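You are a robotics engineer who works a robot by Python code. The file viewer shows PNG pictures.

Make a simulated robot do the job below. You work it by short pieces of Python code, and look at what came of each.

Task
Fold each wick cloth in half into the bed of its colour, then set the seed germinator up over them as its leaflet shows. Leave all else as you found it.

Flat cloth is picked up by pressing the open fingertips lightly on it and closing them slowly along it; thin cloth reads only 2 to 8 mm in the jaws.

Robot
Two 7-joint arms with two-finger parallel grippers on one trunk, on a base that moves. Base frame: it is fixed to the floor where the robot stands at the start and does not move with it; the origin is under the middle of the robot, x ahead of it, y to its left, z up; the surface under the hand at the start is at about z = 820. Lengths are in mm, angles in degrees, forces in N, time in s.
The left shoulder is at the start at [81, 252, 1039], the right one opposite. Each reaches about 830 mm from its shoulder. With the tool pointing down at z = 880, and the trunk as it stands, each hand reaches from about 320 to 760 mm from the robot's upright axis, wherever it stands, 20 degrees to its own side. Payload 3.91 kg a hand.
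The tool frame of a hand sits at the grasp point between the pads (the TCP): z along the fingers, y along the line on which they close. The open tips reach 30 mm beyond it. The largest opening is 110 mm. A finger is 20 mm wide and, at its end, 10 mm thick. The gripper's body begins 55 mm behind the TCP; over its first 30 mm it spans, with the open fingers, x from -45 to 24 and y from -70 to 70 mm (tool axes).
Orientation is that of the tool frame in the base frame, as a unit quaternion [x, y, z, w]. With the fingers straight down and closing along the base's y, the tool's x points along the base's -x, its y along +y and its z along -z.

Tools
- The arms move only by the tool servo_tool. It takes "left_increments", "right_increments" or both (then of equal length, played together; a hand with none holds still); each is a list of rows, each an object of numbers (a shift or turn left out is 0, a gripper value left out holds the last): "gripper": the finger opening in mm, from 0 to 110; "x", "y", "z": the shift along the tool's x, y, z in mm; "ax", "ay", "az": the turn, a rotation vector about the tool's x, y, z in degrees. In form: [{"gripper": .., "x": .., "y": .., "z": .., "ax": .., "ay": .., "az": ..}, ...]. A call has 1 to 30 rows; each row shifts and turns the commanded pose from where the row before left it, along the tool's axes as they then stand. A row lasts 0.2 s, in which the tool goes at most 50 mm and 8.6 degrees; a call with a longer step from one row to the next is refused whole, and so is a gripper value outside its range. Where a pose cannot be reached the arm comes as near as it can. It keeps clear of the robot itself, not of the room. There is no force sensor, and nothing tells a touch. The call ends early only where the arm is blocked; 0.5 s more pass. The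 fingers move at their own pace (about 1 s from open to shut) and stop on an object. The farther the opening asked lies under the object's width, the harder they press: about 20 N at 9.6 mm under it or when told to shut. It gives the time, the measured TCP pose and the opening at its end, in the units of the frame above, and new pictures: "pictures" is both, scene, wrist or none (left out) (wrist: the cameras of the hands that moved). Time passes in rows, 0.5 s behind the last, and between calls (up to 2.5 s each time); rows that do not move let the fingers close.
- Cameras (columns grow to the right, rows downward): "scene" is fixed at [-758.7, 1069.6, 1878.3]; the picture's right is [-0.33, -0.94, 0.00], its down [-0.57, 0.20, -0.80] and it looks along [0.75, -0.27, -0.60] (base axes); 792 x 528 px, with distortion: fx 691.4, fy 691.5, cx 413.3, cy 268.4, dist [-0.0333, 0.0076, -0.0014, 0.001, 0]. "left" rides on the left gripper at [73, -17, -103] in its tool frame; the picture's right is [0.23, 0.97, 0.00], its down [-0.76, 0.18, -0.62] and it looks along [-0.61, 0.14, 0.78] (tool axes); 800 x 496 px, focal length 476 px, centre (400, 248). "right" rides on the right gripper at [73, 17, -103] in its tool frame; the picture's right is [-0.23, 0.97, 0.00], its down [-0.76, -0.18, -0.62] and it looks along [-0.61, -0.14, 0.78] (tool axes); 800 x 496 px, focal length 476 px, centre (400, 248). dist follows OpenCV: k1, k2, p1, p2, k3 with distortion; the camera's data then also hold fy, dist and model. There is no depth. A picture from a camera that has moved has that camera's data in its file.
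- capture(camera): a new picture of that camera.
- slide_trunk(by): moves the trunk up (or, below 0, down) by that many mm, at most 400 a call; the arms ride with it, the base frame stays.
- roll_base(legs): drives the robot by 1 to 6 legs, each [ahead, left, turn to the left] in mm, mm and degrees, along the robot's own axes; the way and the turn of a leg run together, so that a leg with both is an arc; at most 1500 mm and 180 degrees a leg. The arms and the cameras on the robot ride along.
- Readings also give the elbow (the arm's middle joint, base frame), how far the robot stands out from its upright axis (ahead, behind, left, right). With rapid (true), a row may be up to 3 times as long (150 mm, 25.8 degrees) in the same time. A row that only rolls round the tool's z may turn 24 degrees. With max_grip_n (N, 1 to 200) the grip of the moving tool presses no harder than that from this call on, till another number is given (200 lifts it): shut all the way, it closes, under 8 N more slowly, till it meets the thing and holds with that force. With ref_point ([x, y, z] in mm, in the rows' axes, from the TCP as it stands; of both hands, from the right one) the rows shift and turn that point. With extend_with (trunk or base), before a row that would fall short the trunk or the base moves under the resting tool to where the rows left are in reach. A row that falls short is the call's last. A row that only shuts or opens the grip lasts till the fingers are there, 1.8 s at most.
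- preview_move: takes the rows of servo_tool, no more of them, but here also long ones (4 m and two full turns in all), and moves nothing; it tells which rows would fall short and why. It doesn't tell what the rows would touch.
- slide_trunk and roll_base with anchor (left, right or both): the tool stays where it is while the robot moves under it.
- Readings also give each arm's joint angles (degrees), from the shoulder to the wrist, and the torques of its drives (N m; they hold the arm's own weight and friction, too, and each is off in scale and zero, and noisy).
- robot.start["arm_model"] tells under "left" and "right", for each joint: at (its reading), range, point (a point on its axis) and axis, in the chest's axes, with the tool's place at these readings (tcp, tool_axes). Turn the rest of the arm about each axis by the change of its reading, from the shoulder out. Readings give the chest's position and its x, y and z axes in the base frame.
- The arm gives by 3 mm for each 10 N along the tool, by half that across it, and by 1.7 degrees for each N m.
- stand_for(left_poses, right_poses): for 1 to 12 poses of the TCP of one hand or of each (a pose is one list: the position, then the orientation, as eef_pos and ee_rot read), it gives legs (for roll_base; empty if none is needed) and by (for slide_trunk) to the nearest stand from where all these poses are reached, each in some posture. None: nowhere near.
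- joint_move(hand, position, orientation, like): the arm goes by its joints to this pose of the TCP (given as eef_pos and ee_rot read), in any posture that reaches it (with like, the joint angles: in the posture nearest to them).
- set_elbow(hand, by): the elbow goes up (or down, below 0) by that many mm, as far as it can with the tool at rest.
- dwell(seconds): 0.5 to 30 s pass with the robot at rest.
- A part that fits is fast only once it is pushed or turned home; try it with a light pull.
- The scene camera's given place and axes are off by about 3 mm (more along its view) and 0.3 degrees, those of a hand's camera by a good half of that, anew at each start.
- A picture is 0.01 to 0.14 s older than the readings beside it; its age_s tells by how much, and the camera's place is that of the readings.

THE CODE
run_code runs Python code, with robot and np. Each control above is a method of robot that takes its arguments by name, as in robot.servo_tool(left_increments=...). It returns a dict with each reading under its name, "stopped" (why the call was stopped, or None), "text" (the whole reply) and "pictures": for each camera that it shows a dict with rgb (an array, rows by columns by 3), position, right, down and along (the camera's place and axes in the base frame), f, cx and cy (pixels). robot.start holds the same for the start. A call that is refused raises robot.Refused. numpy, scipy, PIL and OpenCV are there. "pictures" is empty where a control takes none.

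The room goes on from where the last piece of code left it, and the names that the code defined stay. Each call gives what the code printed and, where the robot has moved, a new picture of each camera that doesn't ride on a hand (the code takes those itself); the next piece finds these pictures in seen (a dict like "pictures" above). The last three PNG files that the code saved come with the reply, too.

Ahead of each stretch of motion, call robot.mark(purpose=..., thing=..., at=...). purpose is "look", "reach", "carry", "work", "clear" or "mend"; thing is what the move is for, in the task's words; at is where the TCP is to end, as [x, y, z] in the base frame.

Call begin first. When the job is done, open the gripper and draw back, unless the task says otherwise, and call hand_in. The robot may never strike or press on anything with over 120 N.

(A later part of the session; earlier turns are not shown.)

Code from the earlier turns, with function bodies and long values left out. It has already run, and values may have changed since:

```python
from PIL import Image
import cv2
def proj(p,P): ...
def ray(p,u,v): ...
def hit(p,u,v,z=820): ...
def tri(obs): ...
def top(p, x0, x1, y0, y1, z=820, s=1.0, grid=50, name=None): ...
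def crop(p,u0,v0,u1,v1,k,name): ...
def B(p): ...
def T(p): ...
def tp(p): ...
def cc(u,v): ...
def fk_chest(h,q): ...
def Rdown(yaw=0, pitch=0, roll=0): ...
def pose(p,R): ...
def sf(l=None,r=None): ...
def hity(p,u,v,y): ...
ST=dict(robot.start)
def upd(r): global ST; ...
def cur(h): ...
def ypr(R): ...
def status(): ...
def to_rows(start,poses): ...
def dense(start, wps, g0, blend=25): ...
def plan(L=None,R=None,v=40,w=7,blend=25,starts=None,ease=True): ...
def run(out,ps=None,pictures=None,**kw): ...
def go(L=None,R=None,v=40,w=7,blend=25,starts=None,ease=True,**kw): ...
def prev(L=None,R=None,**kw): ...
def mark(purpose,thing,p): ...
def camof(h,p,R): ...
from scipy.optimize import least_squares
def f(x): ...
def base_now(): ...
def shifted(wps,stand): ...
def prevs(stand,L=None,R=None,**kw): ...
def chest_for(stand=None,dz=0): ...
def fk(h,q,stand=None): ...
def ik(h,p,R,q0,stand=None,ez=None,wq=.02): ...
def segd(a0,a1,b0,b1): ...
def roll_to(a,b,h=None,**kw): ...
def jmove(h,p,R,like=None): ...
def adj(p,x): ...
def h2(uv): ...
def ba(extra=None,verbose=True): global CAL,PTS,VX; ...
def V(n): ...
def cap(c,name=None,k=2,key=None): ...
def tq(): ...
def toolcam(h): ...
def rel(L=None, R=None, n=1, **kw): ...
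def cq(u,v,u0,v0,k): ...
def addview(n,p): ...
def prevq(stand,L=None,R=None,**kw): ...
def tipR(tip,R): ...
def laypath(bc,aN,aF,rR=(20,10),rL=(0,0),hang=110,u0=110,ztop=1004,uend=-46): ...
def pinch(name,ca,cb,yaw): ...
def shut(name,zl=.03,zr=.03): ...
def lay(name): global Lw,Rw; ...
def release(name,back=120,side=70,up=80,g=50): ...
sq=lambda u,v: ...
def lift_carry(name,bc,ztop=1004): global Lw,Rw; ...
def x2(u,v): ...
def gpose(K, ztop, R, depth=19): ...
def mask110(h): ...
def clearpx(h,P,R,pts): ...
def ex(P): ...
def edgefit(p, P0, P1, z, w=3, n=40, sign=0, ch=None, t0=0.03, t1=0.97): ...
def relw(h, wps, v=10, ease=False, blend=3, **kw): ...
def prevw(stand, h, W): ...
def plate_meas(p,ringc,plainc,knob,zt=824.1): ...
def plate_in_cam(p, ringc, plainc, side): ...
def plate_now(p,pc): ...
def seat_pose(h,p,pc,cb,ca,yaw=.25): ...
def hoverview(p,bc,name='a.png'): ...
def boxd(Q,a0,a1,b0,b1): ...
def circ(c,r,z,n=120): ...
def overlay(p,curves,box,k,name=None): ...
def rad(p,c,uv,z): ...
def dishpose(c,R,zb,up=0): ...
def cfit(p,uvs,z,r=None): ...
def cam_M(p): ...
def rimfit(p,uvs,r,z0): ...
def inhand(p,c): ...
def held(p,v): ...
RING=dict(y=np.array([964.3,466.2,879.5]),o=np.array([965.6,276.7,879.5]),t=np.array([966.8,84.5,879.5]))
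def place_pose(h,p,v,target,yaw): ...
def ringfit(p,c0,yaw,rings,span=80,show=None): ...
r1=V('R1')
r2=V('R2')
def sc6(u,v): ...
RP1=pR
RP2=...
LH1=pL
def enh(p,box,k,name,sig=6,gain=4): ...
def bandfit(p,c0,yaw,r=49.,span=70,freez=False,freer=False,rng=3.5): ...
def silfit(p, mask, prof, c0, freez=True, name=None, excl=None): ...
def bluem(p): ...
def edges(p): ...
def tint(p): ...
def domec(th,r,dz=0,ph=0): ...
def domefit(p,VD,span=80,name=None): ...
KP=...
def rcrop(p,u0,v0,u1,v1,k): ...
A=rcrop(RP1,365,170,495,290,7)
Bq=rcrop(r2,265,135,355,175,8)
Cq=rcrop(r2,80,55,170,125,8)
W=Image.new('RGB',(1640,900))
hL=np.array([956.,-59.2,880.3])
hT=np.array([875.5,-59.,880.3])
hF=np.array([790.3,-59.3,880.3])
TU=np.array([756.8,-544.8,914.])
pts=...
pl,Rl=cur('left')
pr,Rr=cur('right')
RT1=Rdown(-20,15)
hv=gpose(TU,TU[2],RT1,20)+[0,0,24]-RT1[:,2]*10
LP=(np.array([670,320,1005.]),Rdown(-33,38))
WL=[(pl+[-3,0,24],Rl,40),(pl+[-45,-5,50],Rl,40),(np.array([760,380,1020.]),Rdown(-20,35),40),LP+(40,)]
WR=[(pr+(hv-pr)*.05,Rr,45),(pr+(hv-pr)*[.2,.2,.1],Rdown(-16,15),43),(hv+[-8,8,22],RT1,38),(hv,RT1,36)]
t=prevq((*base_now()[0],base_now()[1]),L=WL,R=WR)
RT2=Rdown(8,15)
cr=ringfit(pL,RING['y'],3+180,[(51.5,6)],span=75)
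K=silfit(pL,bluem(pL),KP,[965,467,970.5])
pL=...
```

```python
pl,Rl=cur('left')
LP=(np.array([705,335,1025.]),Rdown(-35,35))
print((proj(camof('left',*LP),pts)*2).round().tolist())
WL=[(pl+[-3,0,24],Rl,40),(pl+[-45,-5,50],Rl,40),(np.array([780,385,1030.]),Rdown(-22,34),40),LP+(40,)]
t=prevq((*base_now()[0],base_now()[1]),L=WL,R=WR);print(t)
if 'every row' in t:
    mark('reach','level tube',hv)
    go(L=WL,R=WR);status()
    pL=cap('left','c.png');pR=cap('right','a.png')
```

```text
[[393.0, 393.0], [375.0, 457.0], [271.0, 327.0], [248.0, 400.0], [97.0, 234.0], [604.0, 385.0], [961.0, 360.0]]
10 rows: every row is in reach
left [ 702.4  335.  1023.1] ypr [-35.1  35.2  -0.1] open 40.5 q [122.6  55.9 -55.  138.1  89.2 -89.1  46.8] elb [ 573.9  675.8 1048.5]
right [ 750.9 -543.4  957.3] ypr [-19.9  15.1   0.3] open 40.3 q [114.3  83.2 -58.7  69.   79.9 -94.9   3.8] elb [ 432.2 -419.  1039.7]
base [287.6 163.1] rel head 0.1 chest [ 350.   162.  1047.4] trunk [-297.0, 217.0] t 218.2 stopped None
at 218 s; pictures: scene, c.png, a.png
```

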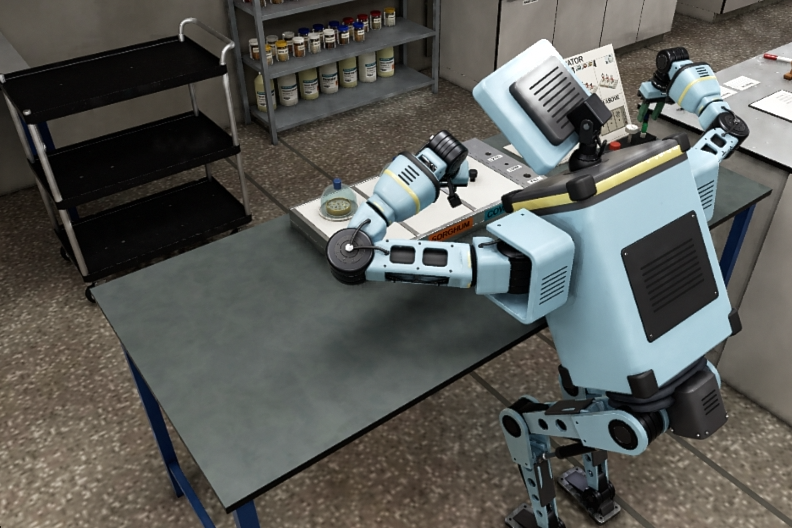

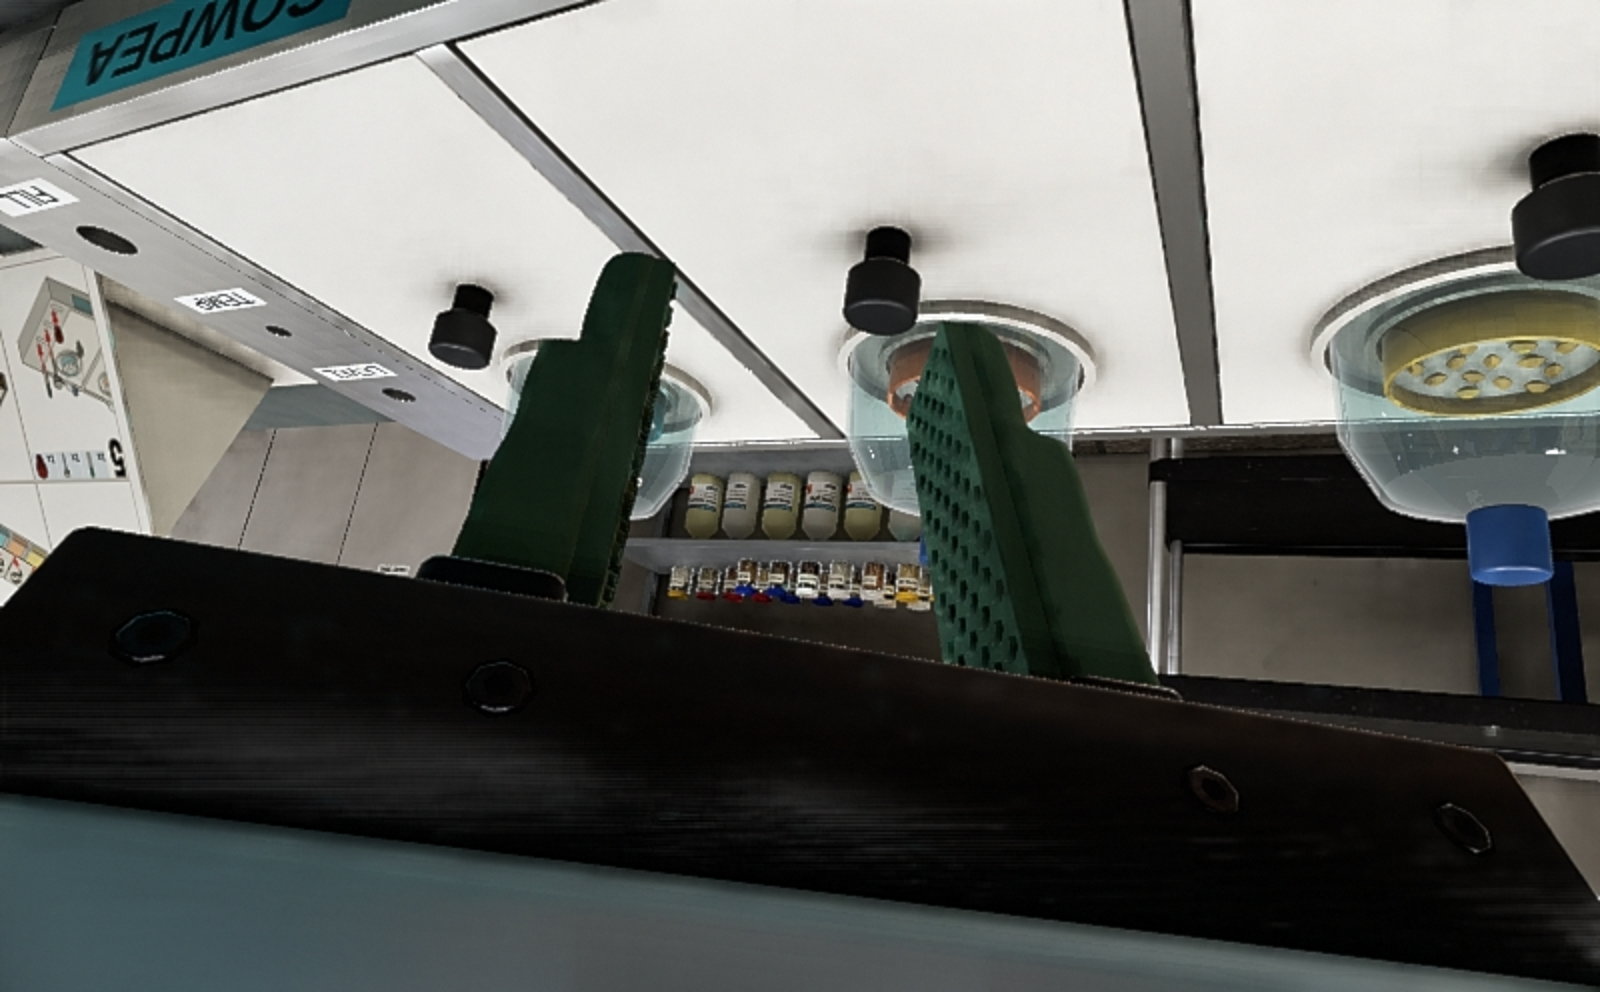

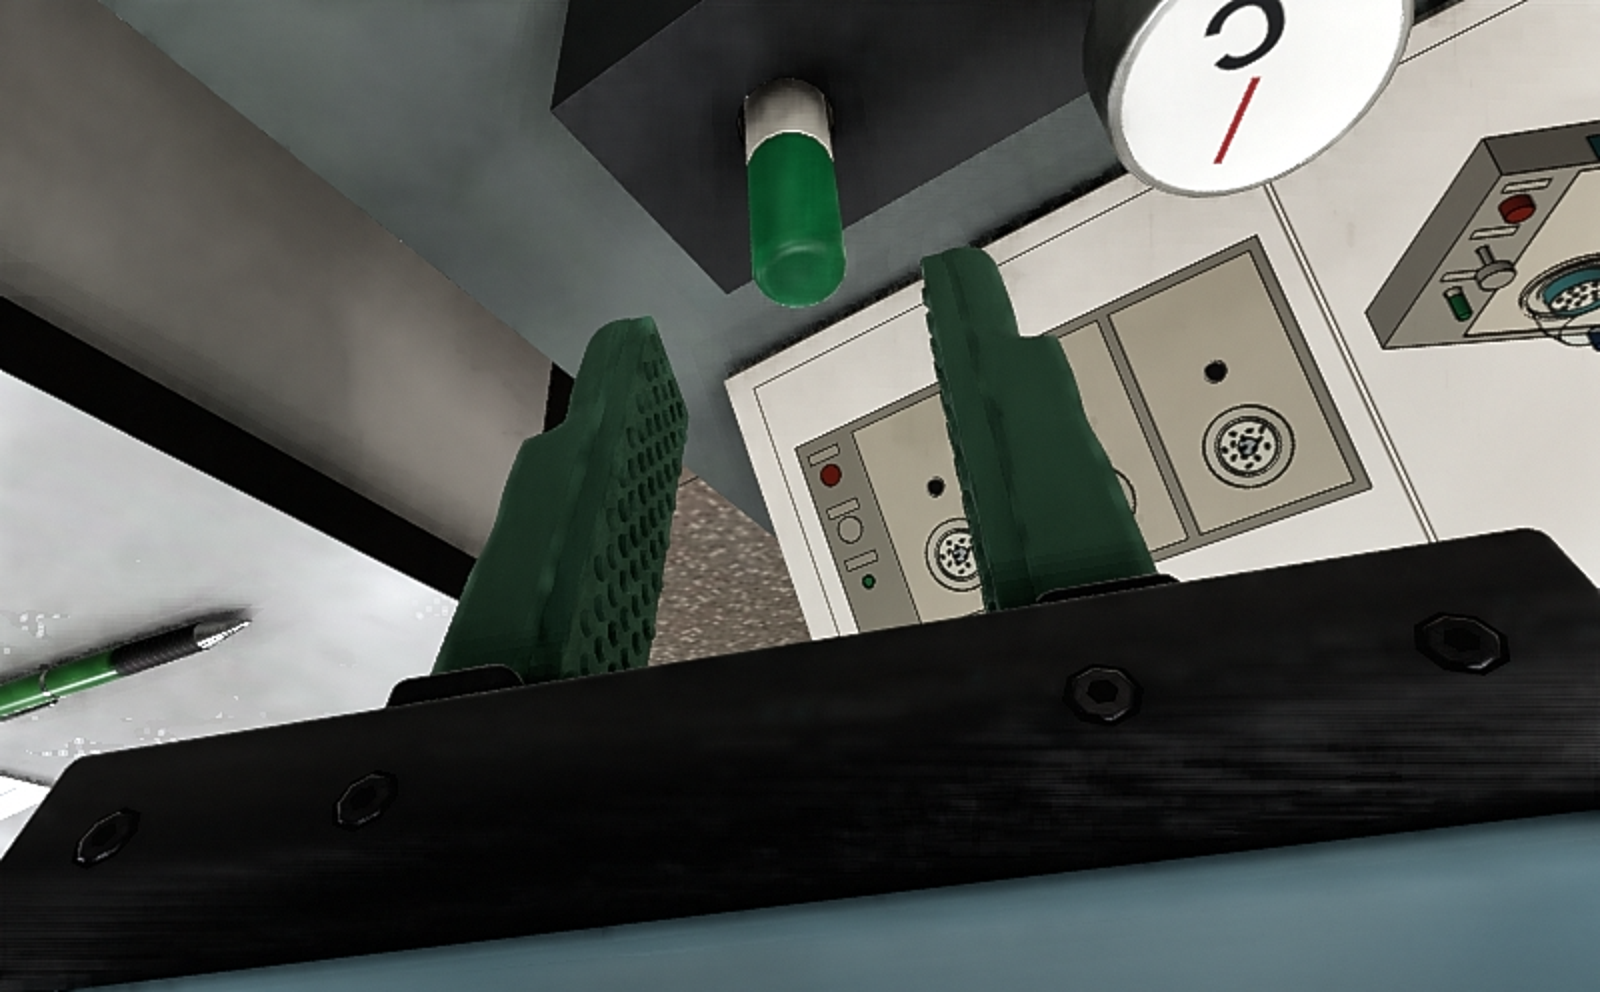

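```python
LV0=pL;RTa=pR
print('top',tri([(pR,*h2((799,270))),(RP1,*h2((20,640))),(r1,*h2((570,163)))]))
print('corner',tri([(pR,*h2((551,108))),(RP2,*h2((451,279)))]))
print(hit(pR,*h2((799,270)),914),hit(pR,*h2((786,113)),871))
r_,g_,b_=[pR['rgb'][...,i].astype(float) for i in range(3)]
def greenm(p):
    r_,g_,b_=[p['rgb'][...,i].astype(float) for i in range(3)]
    return cv2.morphologyEx(((g_>r_*1.5+8)&(g_>b_*1.15)).astype(np.uint8),cv2.MORPH_CLOSE,np.ones((3,3)))>0
GP=[(6,0),(7.1,-.5),(7.5,-1.5),(7.5,-28)]
K=silfit(pR,greenm(pR),GP,TU,False,name='b.png');K2=silfit(pR,greenm(pR),GP,TU,True)
overlay(pR,[(circ(K,8,871,40),(255,0,0)),(circ(K,9.5,871,40),(255,255,0)),(circ(K,7.5,913,40),(255,0,0)),(circ(K,8,886,40),(255,0,255))],(340,20,460,170),8,'a.png')
```

```text
top (array([ 757.1, -544.4,  913.8]), [0.3493039242892353, 0.2949145027308361, 0.3934110646027778])
corner (array([ 728.7, -578.1,  872.1]), [0.2426582226678431, 0.24265822266771359])
[ 757.1 -544.   914. ] [ 755.3 -542.7  871. ]
sil [ 757.2 -544.1  914. ] med px 1.4
sil [ 754.7 -542.8  918.4] med px 0.33
at 218 s; pictures: b.png, a.png
```

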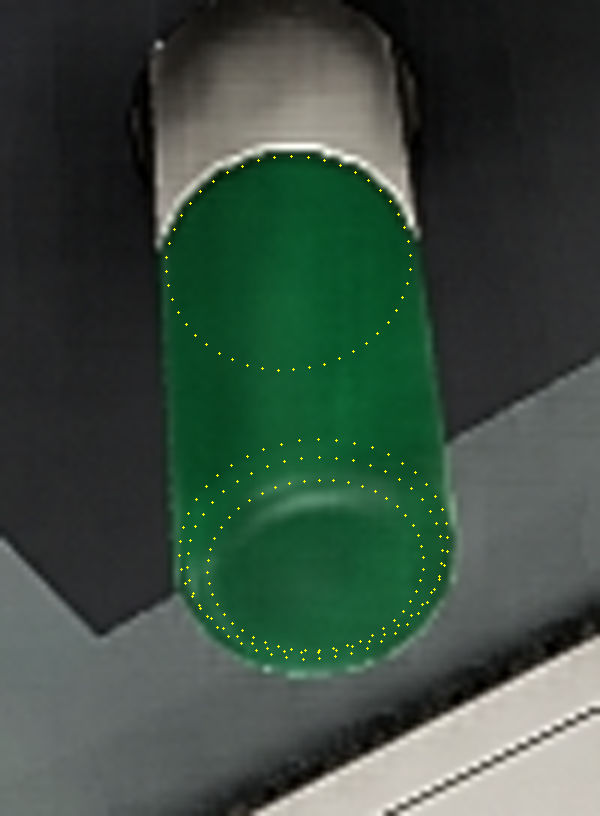

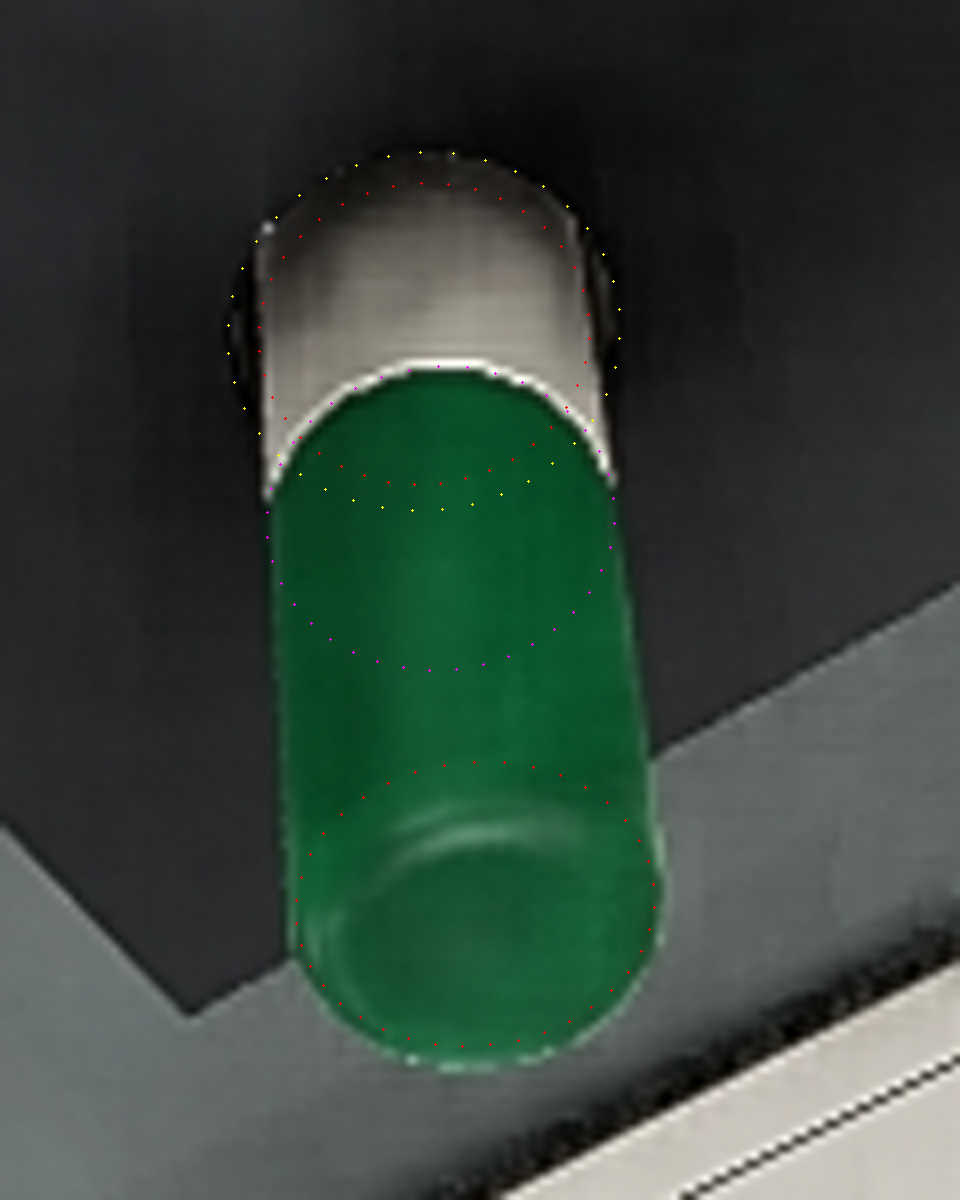

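```python
TU=np.array([757.2,-544.1,916.])
g=gpose(TU,TU[2],RT1,22)
# centre the pads on the part that they hold
g[:2]-=RT1[:2,2]/np.linalg.norm(RT1[:2,2])*1.0;print(g)
mark('reach','level tube',g)
go(R=[(g+[0,0,14],RT1,34),(g,RT1,30)],v=14,blend=3)
pR=cap('right','b.png');RTb=pR;status()
print(hit(pR,*h2((799,270)),914))
```

```text
[ 752.7 -542.5  923. ]
left [ 702.6  335.2 1023.1] ypr [-35.1  35.2  -0.1] open 40.5 q [122.6  55.9 -55.  138.   89.2 -89.1  46.8] elb [ 573.9  675.8 1048.5]
right [ 752.6 -543.4  923. ] ypr [-20.   14.8  -0.4] open 29.5 q [109.4  84.6 -60.4  70.9  81.9 -89.2   5. ] elb [ 427.5 -418.4 1034.8]
base [287.6 163.1] rel head 0.1 chest [ 350.   162.  1047.4] trunk [-297.0, 217.0] t 219.7 stopped None
[ 734.2 -528.8  914. ]
at 220 s; pictures: scene, b.png
```

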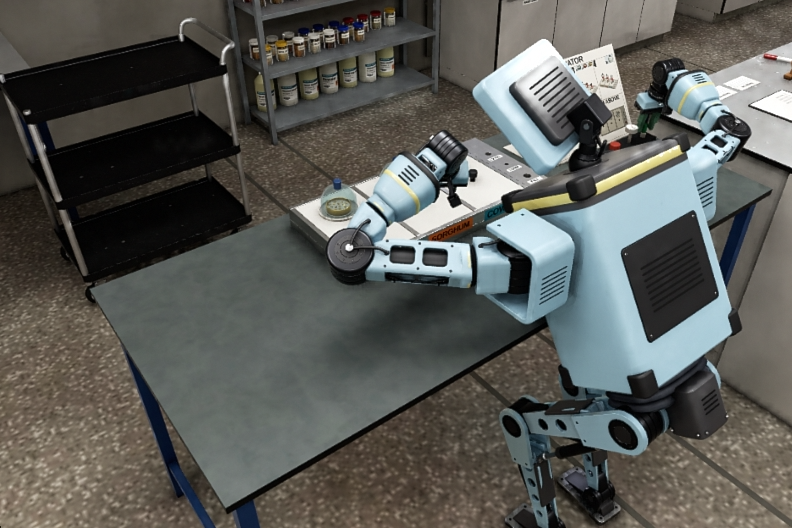

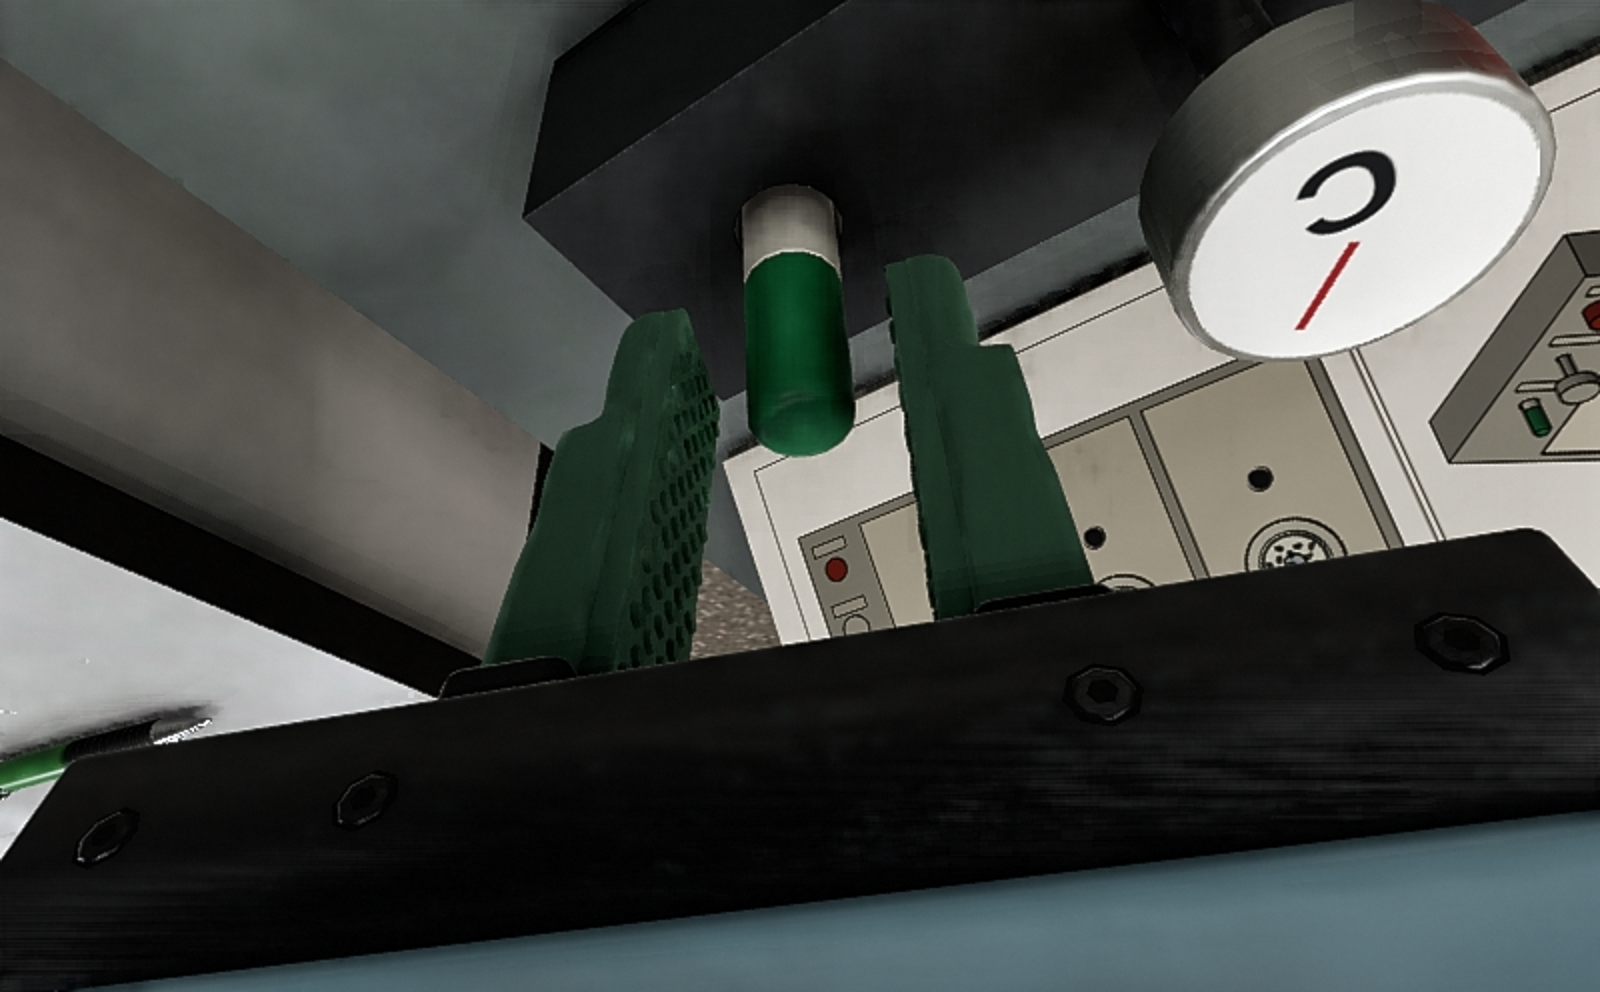

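```python
run(dict(right_increments=[dict(gripper=4)]))
status();tq()
pR=cap('right','b.png');RTc=pR
GP=[(5.5,0),(7.2,-.8),(7.8,-2.5),(7.8,-30)]
Ka=silfit(RTa,greenm(RTa),GP,TU,True)
Kb=silfit(RTb,greenm(RTb),GP,TU,True,excl=lambda c:(c[:,0]<365)|(c[:,0]>435))
overlay(pR,[(circ(Kb,8,Kb[2]-45,40),(255,0,0)),(circ(Kb,9.5,Kb[2]-45,40),(255,255,0)),(circ(Kb,7.8,Kb[2]-2.5,40),(255,0,0)),(circ(Kb,8,Kb[2]-30,40),(255,0,255))],(340,70,460,240),6,'a.png')
```

```text
left [ 702.6  335.2 1023.1] ypr [-35.1  35.2  -0.1] open 40.5 q [122.6  55.9 -55.  138.   89.2 -89.1  46.8] elb [ 573.9  675.8 1048.5]
right [ 752.7 -543.5  923.1] ypr [-20.   14.8  -0.4] open 14.7 q [109.5  84.6 -60.4  70.9  81.9 -89.2   5. ] elb [ 427.5 -418.4 1034.8]
base [287.6 163.1] rel head 0.1 chest [ 350.   162.  1047.4] trunk [-297.0, 217.0] t 220.3 stopped None
left tq [15.26, 0.18, 8.27, -1.99, -0.53, 0.64, 0.04]
right tq [8.82, 5.27, 6.91, 1.06, -0.07, 0.48, 0.22]
sil [ 758.7 -545.   913.5] med px 0.39
sil [ 759.6 -544.7  913.3] med px 0.27
at 220 s; pictures: scene, b.png, a.png
```

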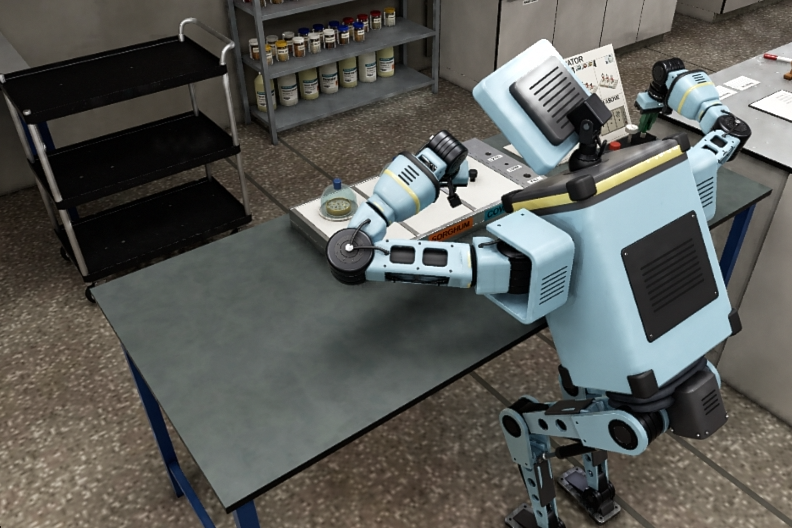

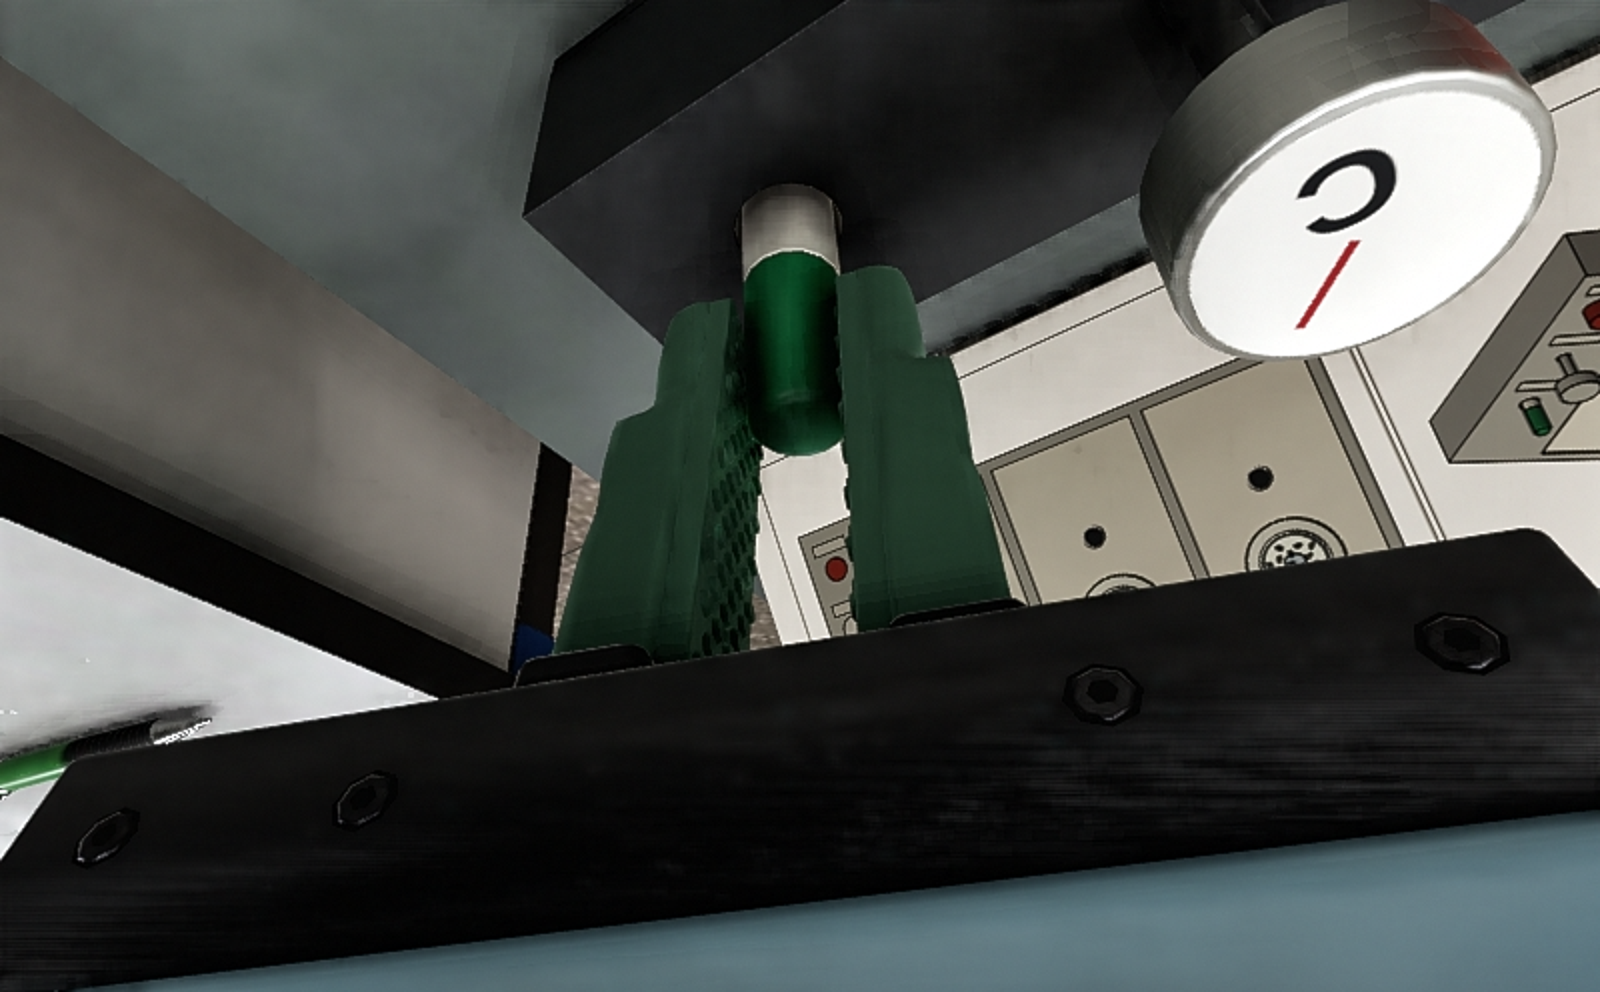

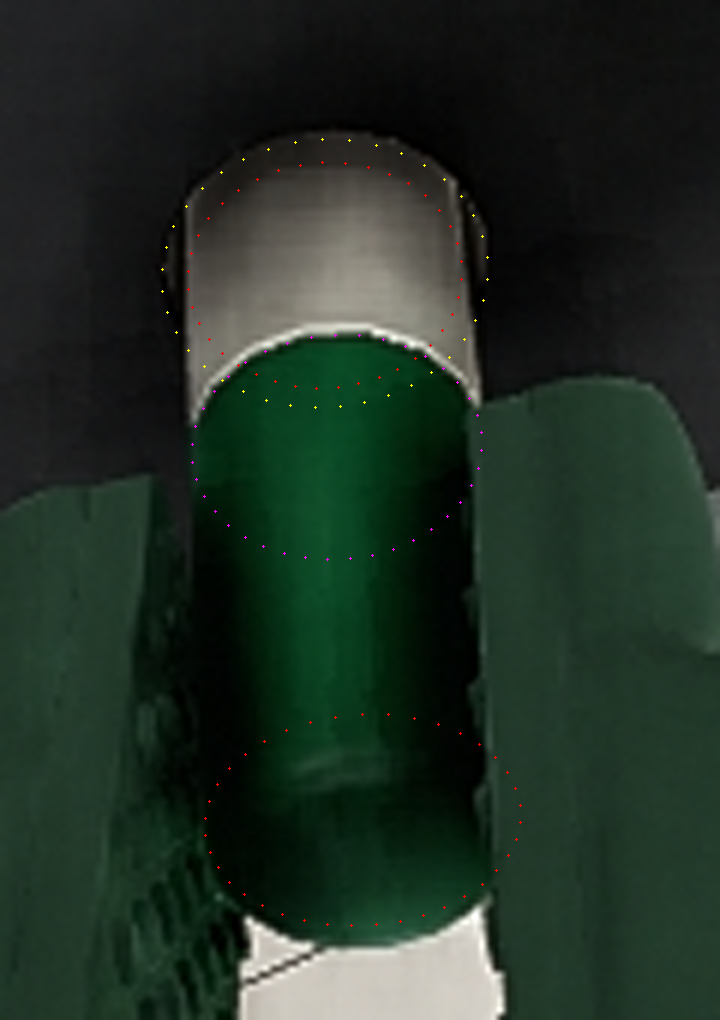

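```python
VU=inhand(pR,np.array([758,-544,915.]));AXU=np.linalg.solve(cam_M(pR),[0,0,-1.])
Pt,Rt=place_pose('right',pR,VU,hL+[0,0,102],8);print(Pt)
pr,Rr=cur('right')
WR=[(pr+[0,0,62],Rr),(pr+[-8,10,112],Rr),(np.array([760,-330,1036.]),Rdown(-8,15)),(np.array([810,-130,1025.]),Rdown(3,15)),(Pt+[-15,-3,18],Rt),(Pt,Rt)]
t=prevq((*base_now()[0],base_now()[1]),R=WR,v=36);print(t)
if 'every row' in t:
    mark('carry','level tube',Pt-[0,0,60])
    out,ps=plan(R=WR,v=36,blend=14)
    print([np.round(p[0]-pr,1).tolist() for p in ps['right'][:5]])
    run(out,ps);status()
    pR=cap('right','a.png');pL=cap('left','b.png')
```

```text
[951.1 -61.3 990.4]
21 rows: every row is in reach
[[0.0, 0.0, 17.3], [-0.0, 0.1, 51.8], [-3.8, 4.7, 85.7], [-7.1, 21.6, 111.9], [-4.5, 56.0, 112.2]]
left [ 702.6  335.1 1023.2] ypr [-35.1  35.2  -0.1] open 40.5 q [123.1  56.1 -55.6 138.   89.3 -88.8  46.8] elb [ 567.8  675.3 1048.4]
right [954.2 -60.1 990.4] ypr [ 7.7 15.  -0.3] open 14.7 q [129.6  30.5 -74.7  70.8  80.3 -96.4  31.2] elb [ 668.2 -232.5 1073.9]
base [287.6 163.1] rel head 0.1 chest [ 350.   162.  1047.5] trunk [-297.0, 217.0] t 225.0 stopped None
at 225 s; pictures: scene, a.png, b.png
```

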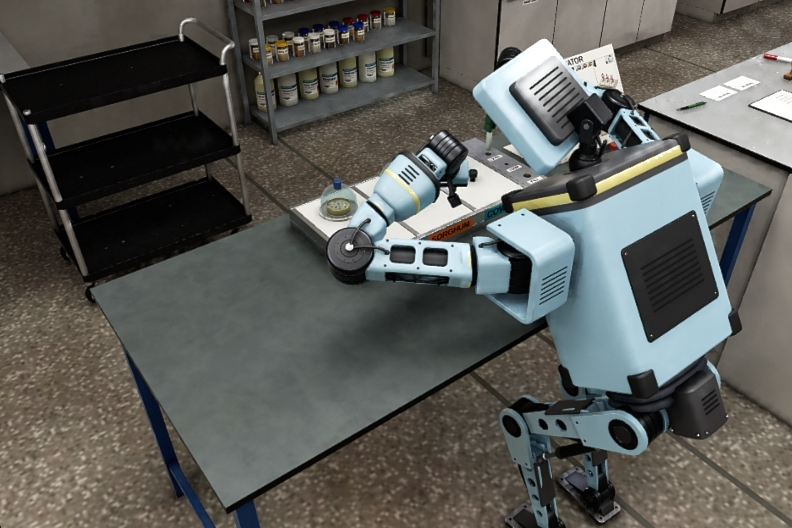

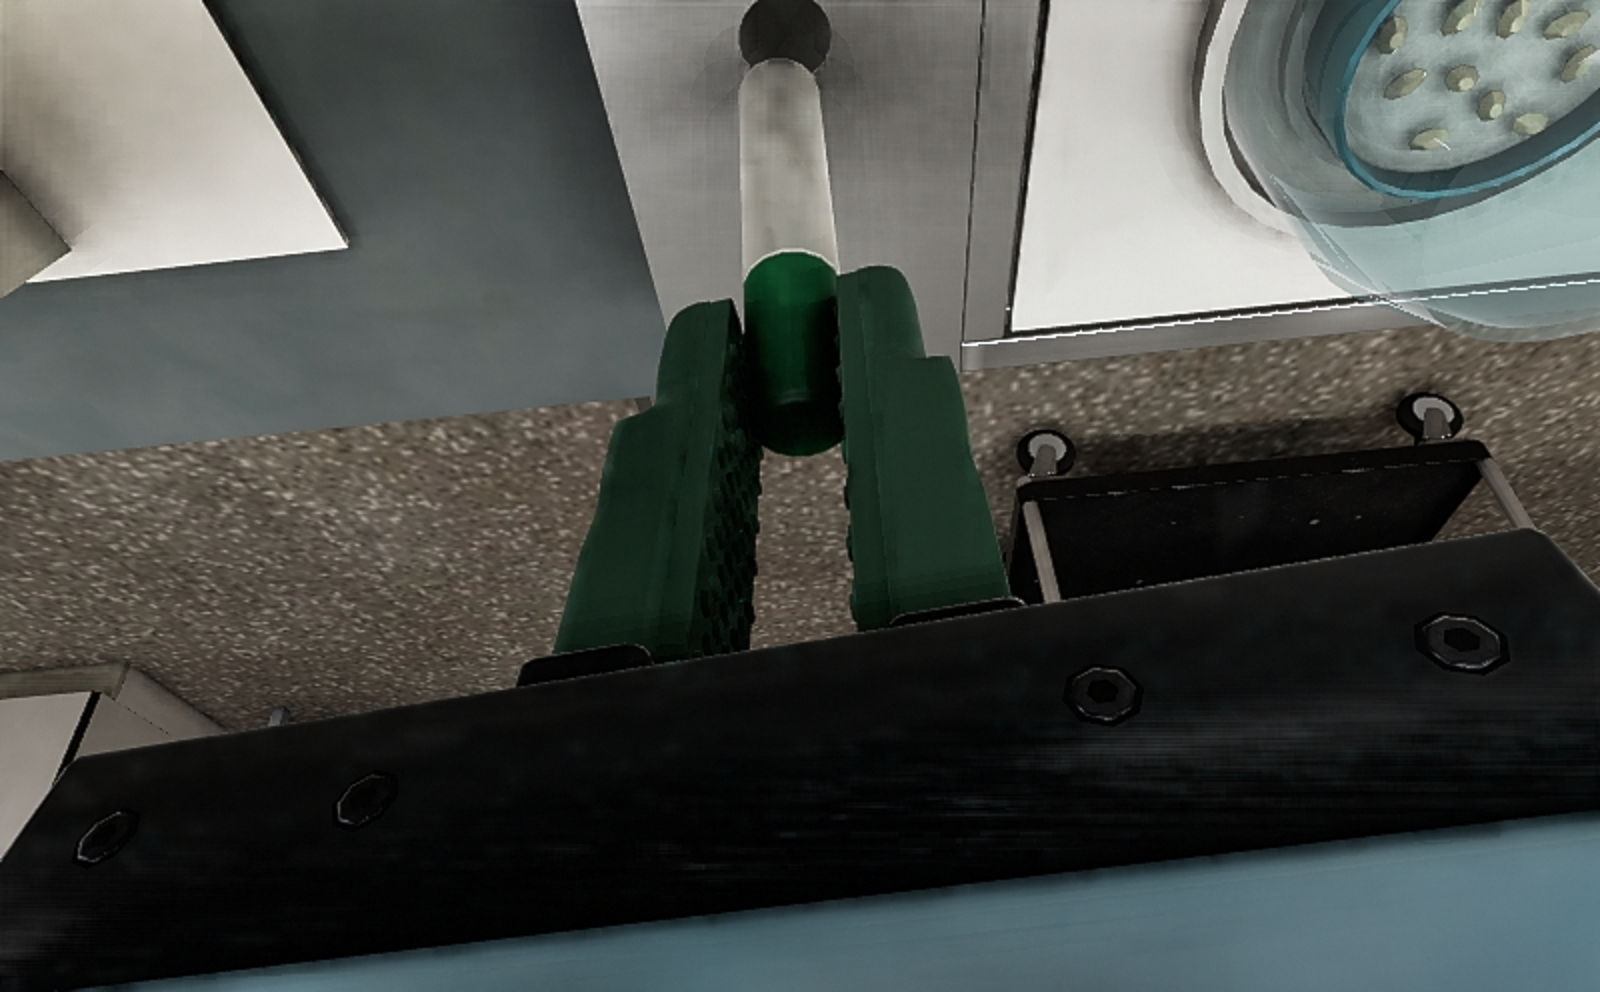

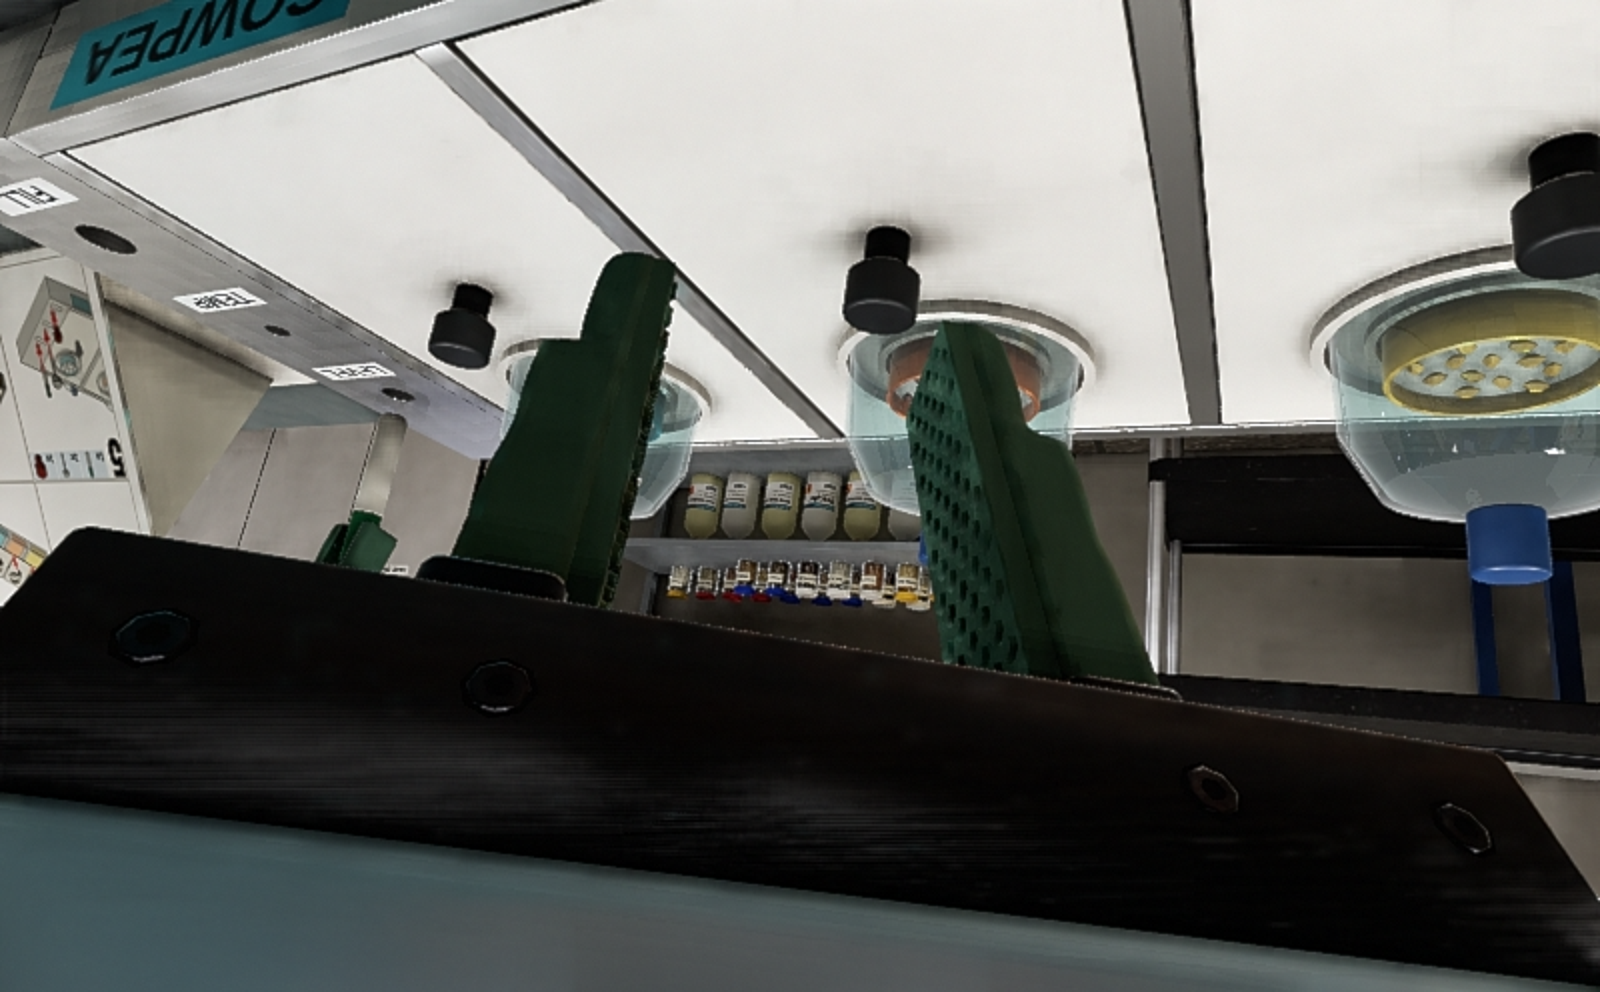

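```python
crop(pR,345,0,440,150,8,'a.png')
crop(pL,165,185,220,270,14,'b.png')
```

```text
at 225 s; pictures: a.png, b.png
```

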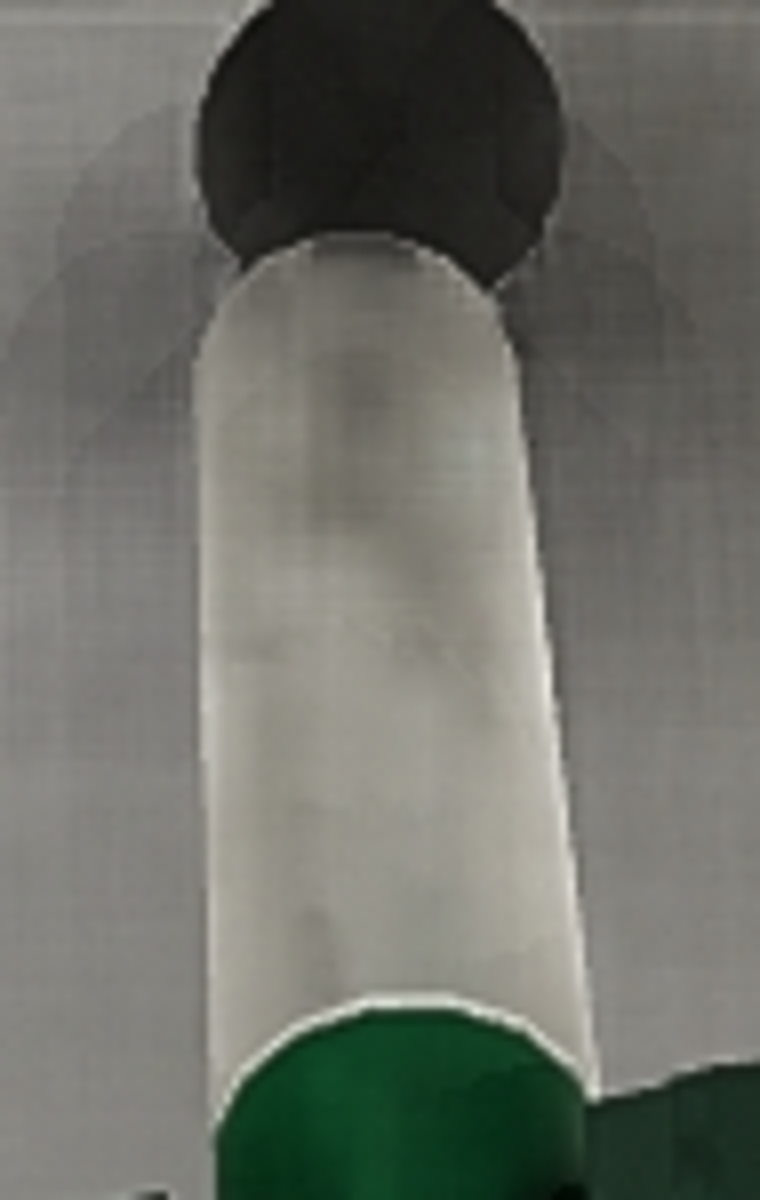

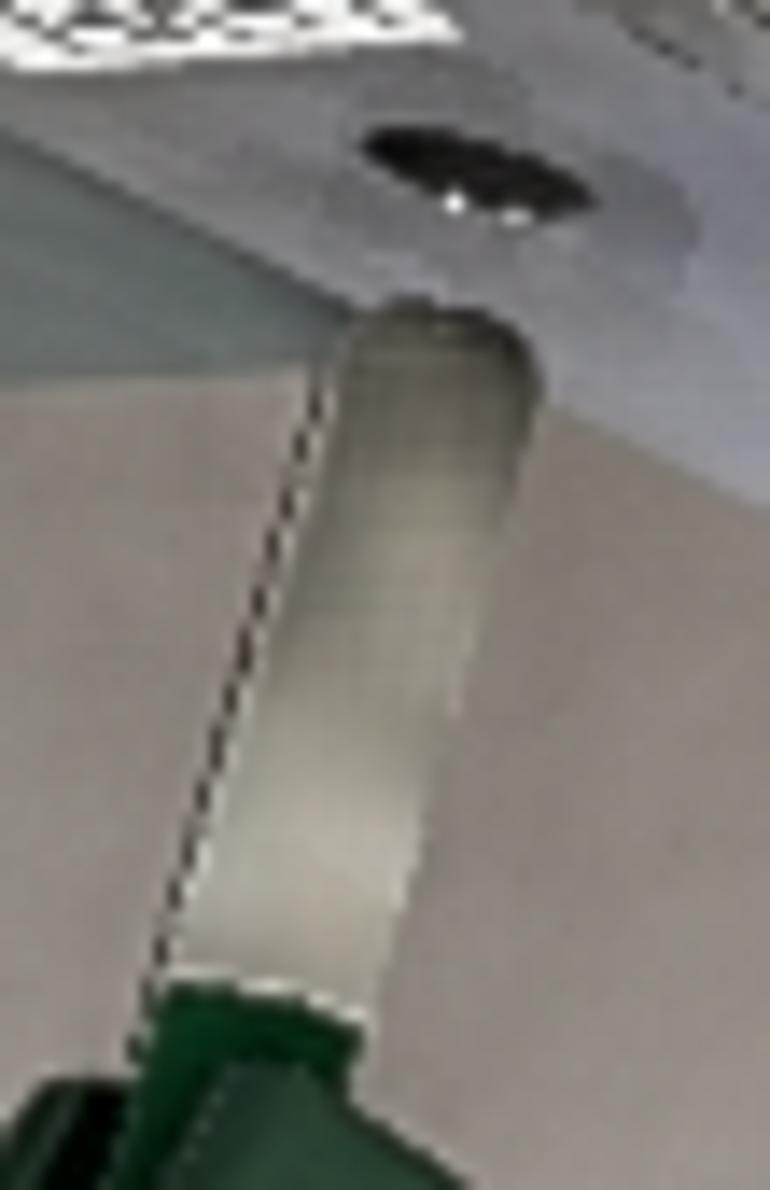

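```python
def cz(o,k): return lambda u,v:((u+.5)/k-.5+o[0],(v+.5)/k-.5+o[1])
def holefit(p,uvs,z=880.3):
    Q=np.array([hit(p,*uv,z)[:2] for uv in uvs]);s=least_squares(lambda x:np.linalg.norm(Q-x[:2],axis=1)-x[2],[*Q.mean(0),8]);return s.x
def midplane(p,Lp,Rp):
    ns=[]
    for E in (Lp,Rp):
        D=np.array([ray(p,*uv) for uv in E]);n=np.linalg.svd(D)[2][-1];ns.append(n)
    if ns[0]@ns[1]<0: ns[1]=-ns[1]
    n=ns[0]+ns[1];return n/np.linalg.norm(n),np.arccos(ns[0]@ns[1])/2
def axis2(planes,zs):
    # planes: [(n,point)]
    return [np.r_[np.linalg.solve([n[:2] for n,_ in planes],[n@c-n[2]*z for n,c in planes]),z] for z in zs]
cR=cz((345,0),8);cL=cz((165,185),14)
HR=holefit(pR,[cR(*x) for x in [(270,0),(215,70),(195,150),(205,215),(240,268),(500,288),(545,225),(567,140),(555,65),(505,0)]]);print('hole R',HR)
HL=hit(pL,*cL(479,172),880.3);print('hole L',HL)
nR,aR=midplane(pR,[cR(*x) for x in [(194,400),(200,700),(211,1100)]],[cR(*x) for x in [(521,380),(551,700),(599,1090)]])
nL,aL=midplane(pL,[cL(*x) for x in [(330,385),(252,660),(168,960)]],[cL(*x) for x in [(540,410),(470,680),(385,975)]])
oR=pR['position']-[HR[0],HR[1],880.3];oL=pL['position']-HL
print('axis rel hole',axis2([(nR,oR),(nL,oL)],[15,70]))
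print('dist by width',8/np.sin(aR),8/np.sin(aL),np.linalg.norm(oR[:2]),np.linalg.norm(oL[:2]))
top_=held(pR,VU);ax=cam_M(pR)@AXU
print('model',top_-[HR[0],HR[1],880.3],top_+ax*85-[HR[0],HR[1],880.3])
d=ray(pL,*cL(450,318));print('bottom z from left',oL[2]+d[2]*np.linalg.norm(oL[:2])/np.linalg.norm(d[:2]))
```

```text
hole R [955.6 -58.9   9.6]
hole L [958.2 -63.3 880.3]
axis rel hole [array([ 3.7, -2.3, 15. ]), array([ 3.5, -2.3, 70. ])]
dist by width 107.82977582059034 591.4380373720959 100.53688454811858 582.3840377540214
model [  3.9  -2.5 101.5] [ 4.2 -2.6 16.5]
bottom z from left 13.040469356890554
at 225 s; pictures: none, as the robot has not moved
```

```python
def darkhole(p,h0,r,span=100,yaw=0,z=880.3):
    g=cv2.GaussianBlur(p['rgb'].astype(np.float32).mean(2),(0,0),.4);c=np.array(h0[:2],float)
    for it in range(3):
        obs=[]
        for t in np.radians(np.linspace(-span,span,41)+yaw+180):
            s=np.arange(-3,3.01,.05)*(1 if it==0 else .4);Q=np.c_[c[0]+(r+s)*np.cos(t),c[1]+(r+s)*np.sin(t),np.full(len(s),z)]
            uv=proj(p,Q).astype(np.float32)
            if uv.min()<1: continue
            pr=cv2.remap(g,uv[None,:,0],uv[None,:,1],cv2.INTER_CUBIC)[0];gr=np.gradient(cv2.GaussianBlur(pr[None],(0,0),3)[0]);i=gr.argmax()
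            if 2<i<len(s)-3: obs.append(Q[i,:2])
        obs=np.array(obs);s=least_squares(lambda x:np.linalg.norm(obs-x,axis=1)-r,c,loss='cauchy',f_scale=.2);c=s.x
    print('hole',c,'n',len(obs),'med',np.median(np.abs(s.fun)).round(2));return np.r_[c,z]
OFU=np.array([-.4,.25,0])
relw('right',[((-3.6,2.2,-6),0),((-3.6,2.2,-10.5),0)],v=5,blend=1)
status()
pR=cap('right');pL=cap('left')
H=darkhole(pR,hL,9.55,yaw=8)
bot=held(pR,VU)+cam_M(pR)@AXU*87+OFU;print('tube end - hole',bot-H)
overlay(pR,[(circ(H,9.55,H[2],40),(255,0,0)),(circ(bot,8,bot[2]+2,40),(0,255,0))],(345,0,440,100),8,'a.png')
crop(pL,165,185,220,270,14,'b.png')
```

```text
left [ 702.7  334.9 1023.2] ypr [-35.1  35.2  -0.1] open 40.5 q [123.1  56.1 -55.6 138.   89.3 -88.8  46.8] elb [ 571.6  679.6 1051.5]
right [949.5 -58.1 979. ] ypr [ 7.7 15.  -0.3] open 14.7 q [128.5  31.3 -74.6  73.2  79.9 -95.9  32.7] elb [ 666.9 -237.7 1067. ]
base [287.6 163.1] rel head 0.1 chest [ 350.1  161.9 1047.5] trunk [-297.0, 217.0] t 225.9 stopped None
hole [955.7 -58.5] n 41 med 0.06
tube end - hole [-0.7  0.4  3.9]
at 226 s; pictures: scene, a.png, b.png
```

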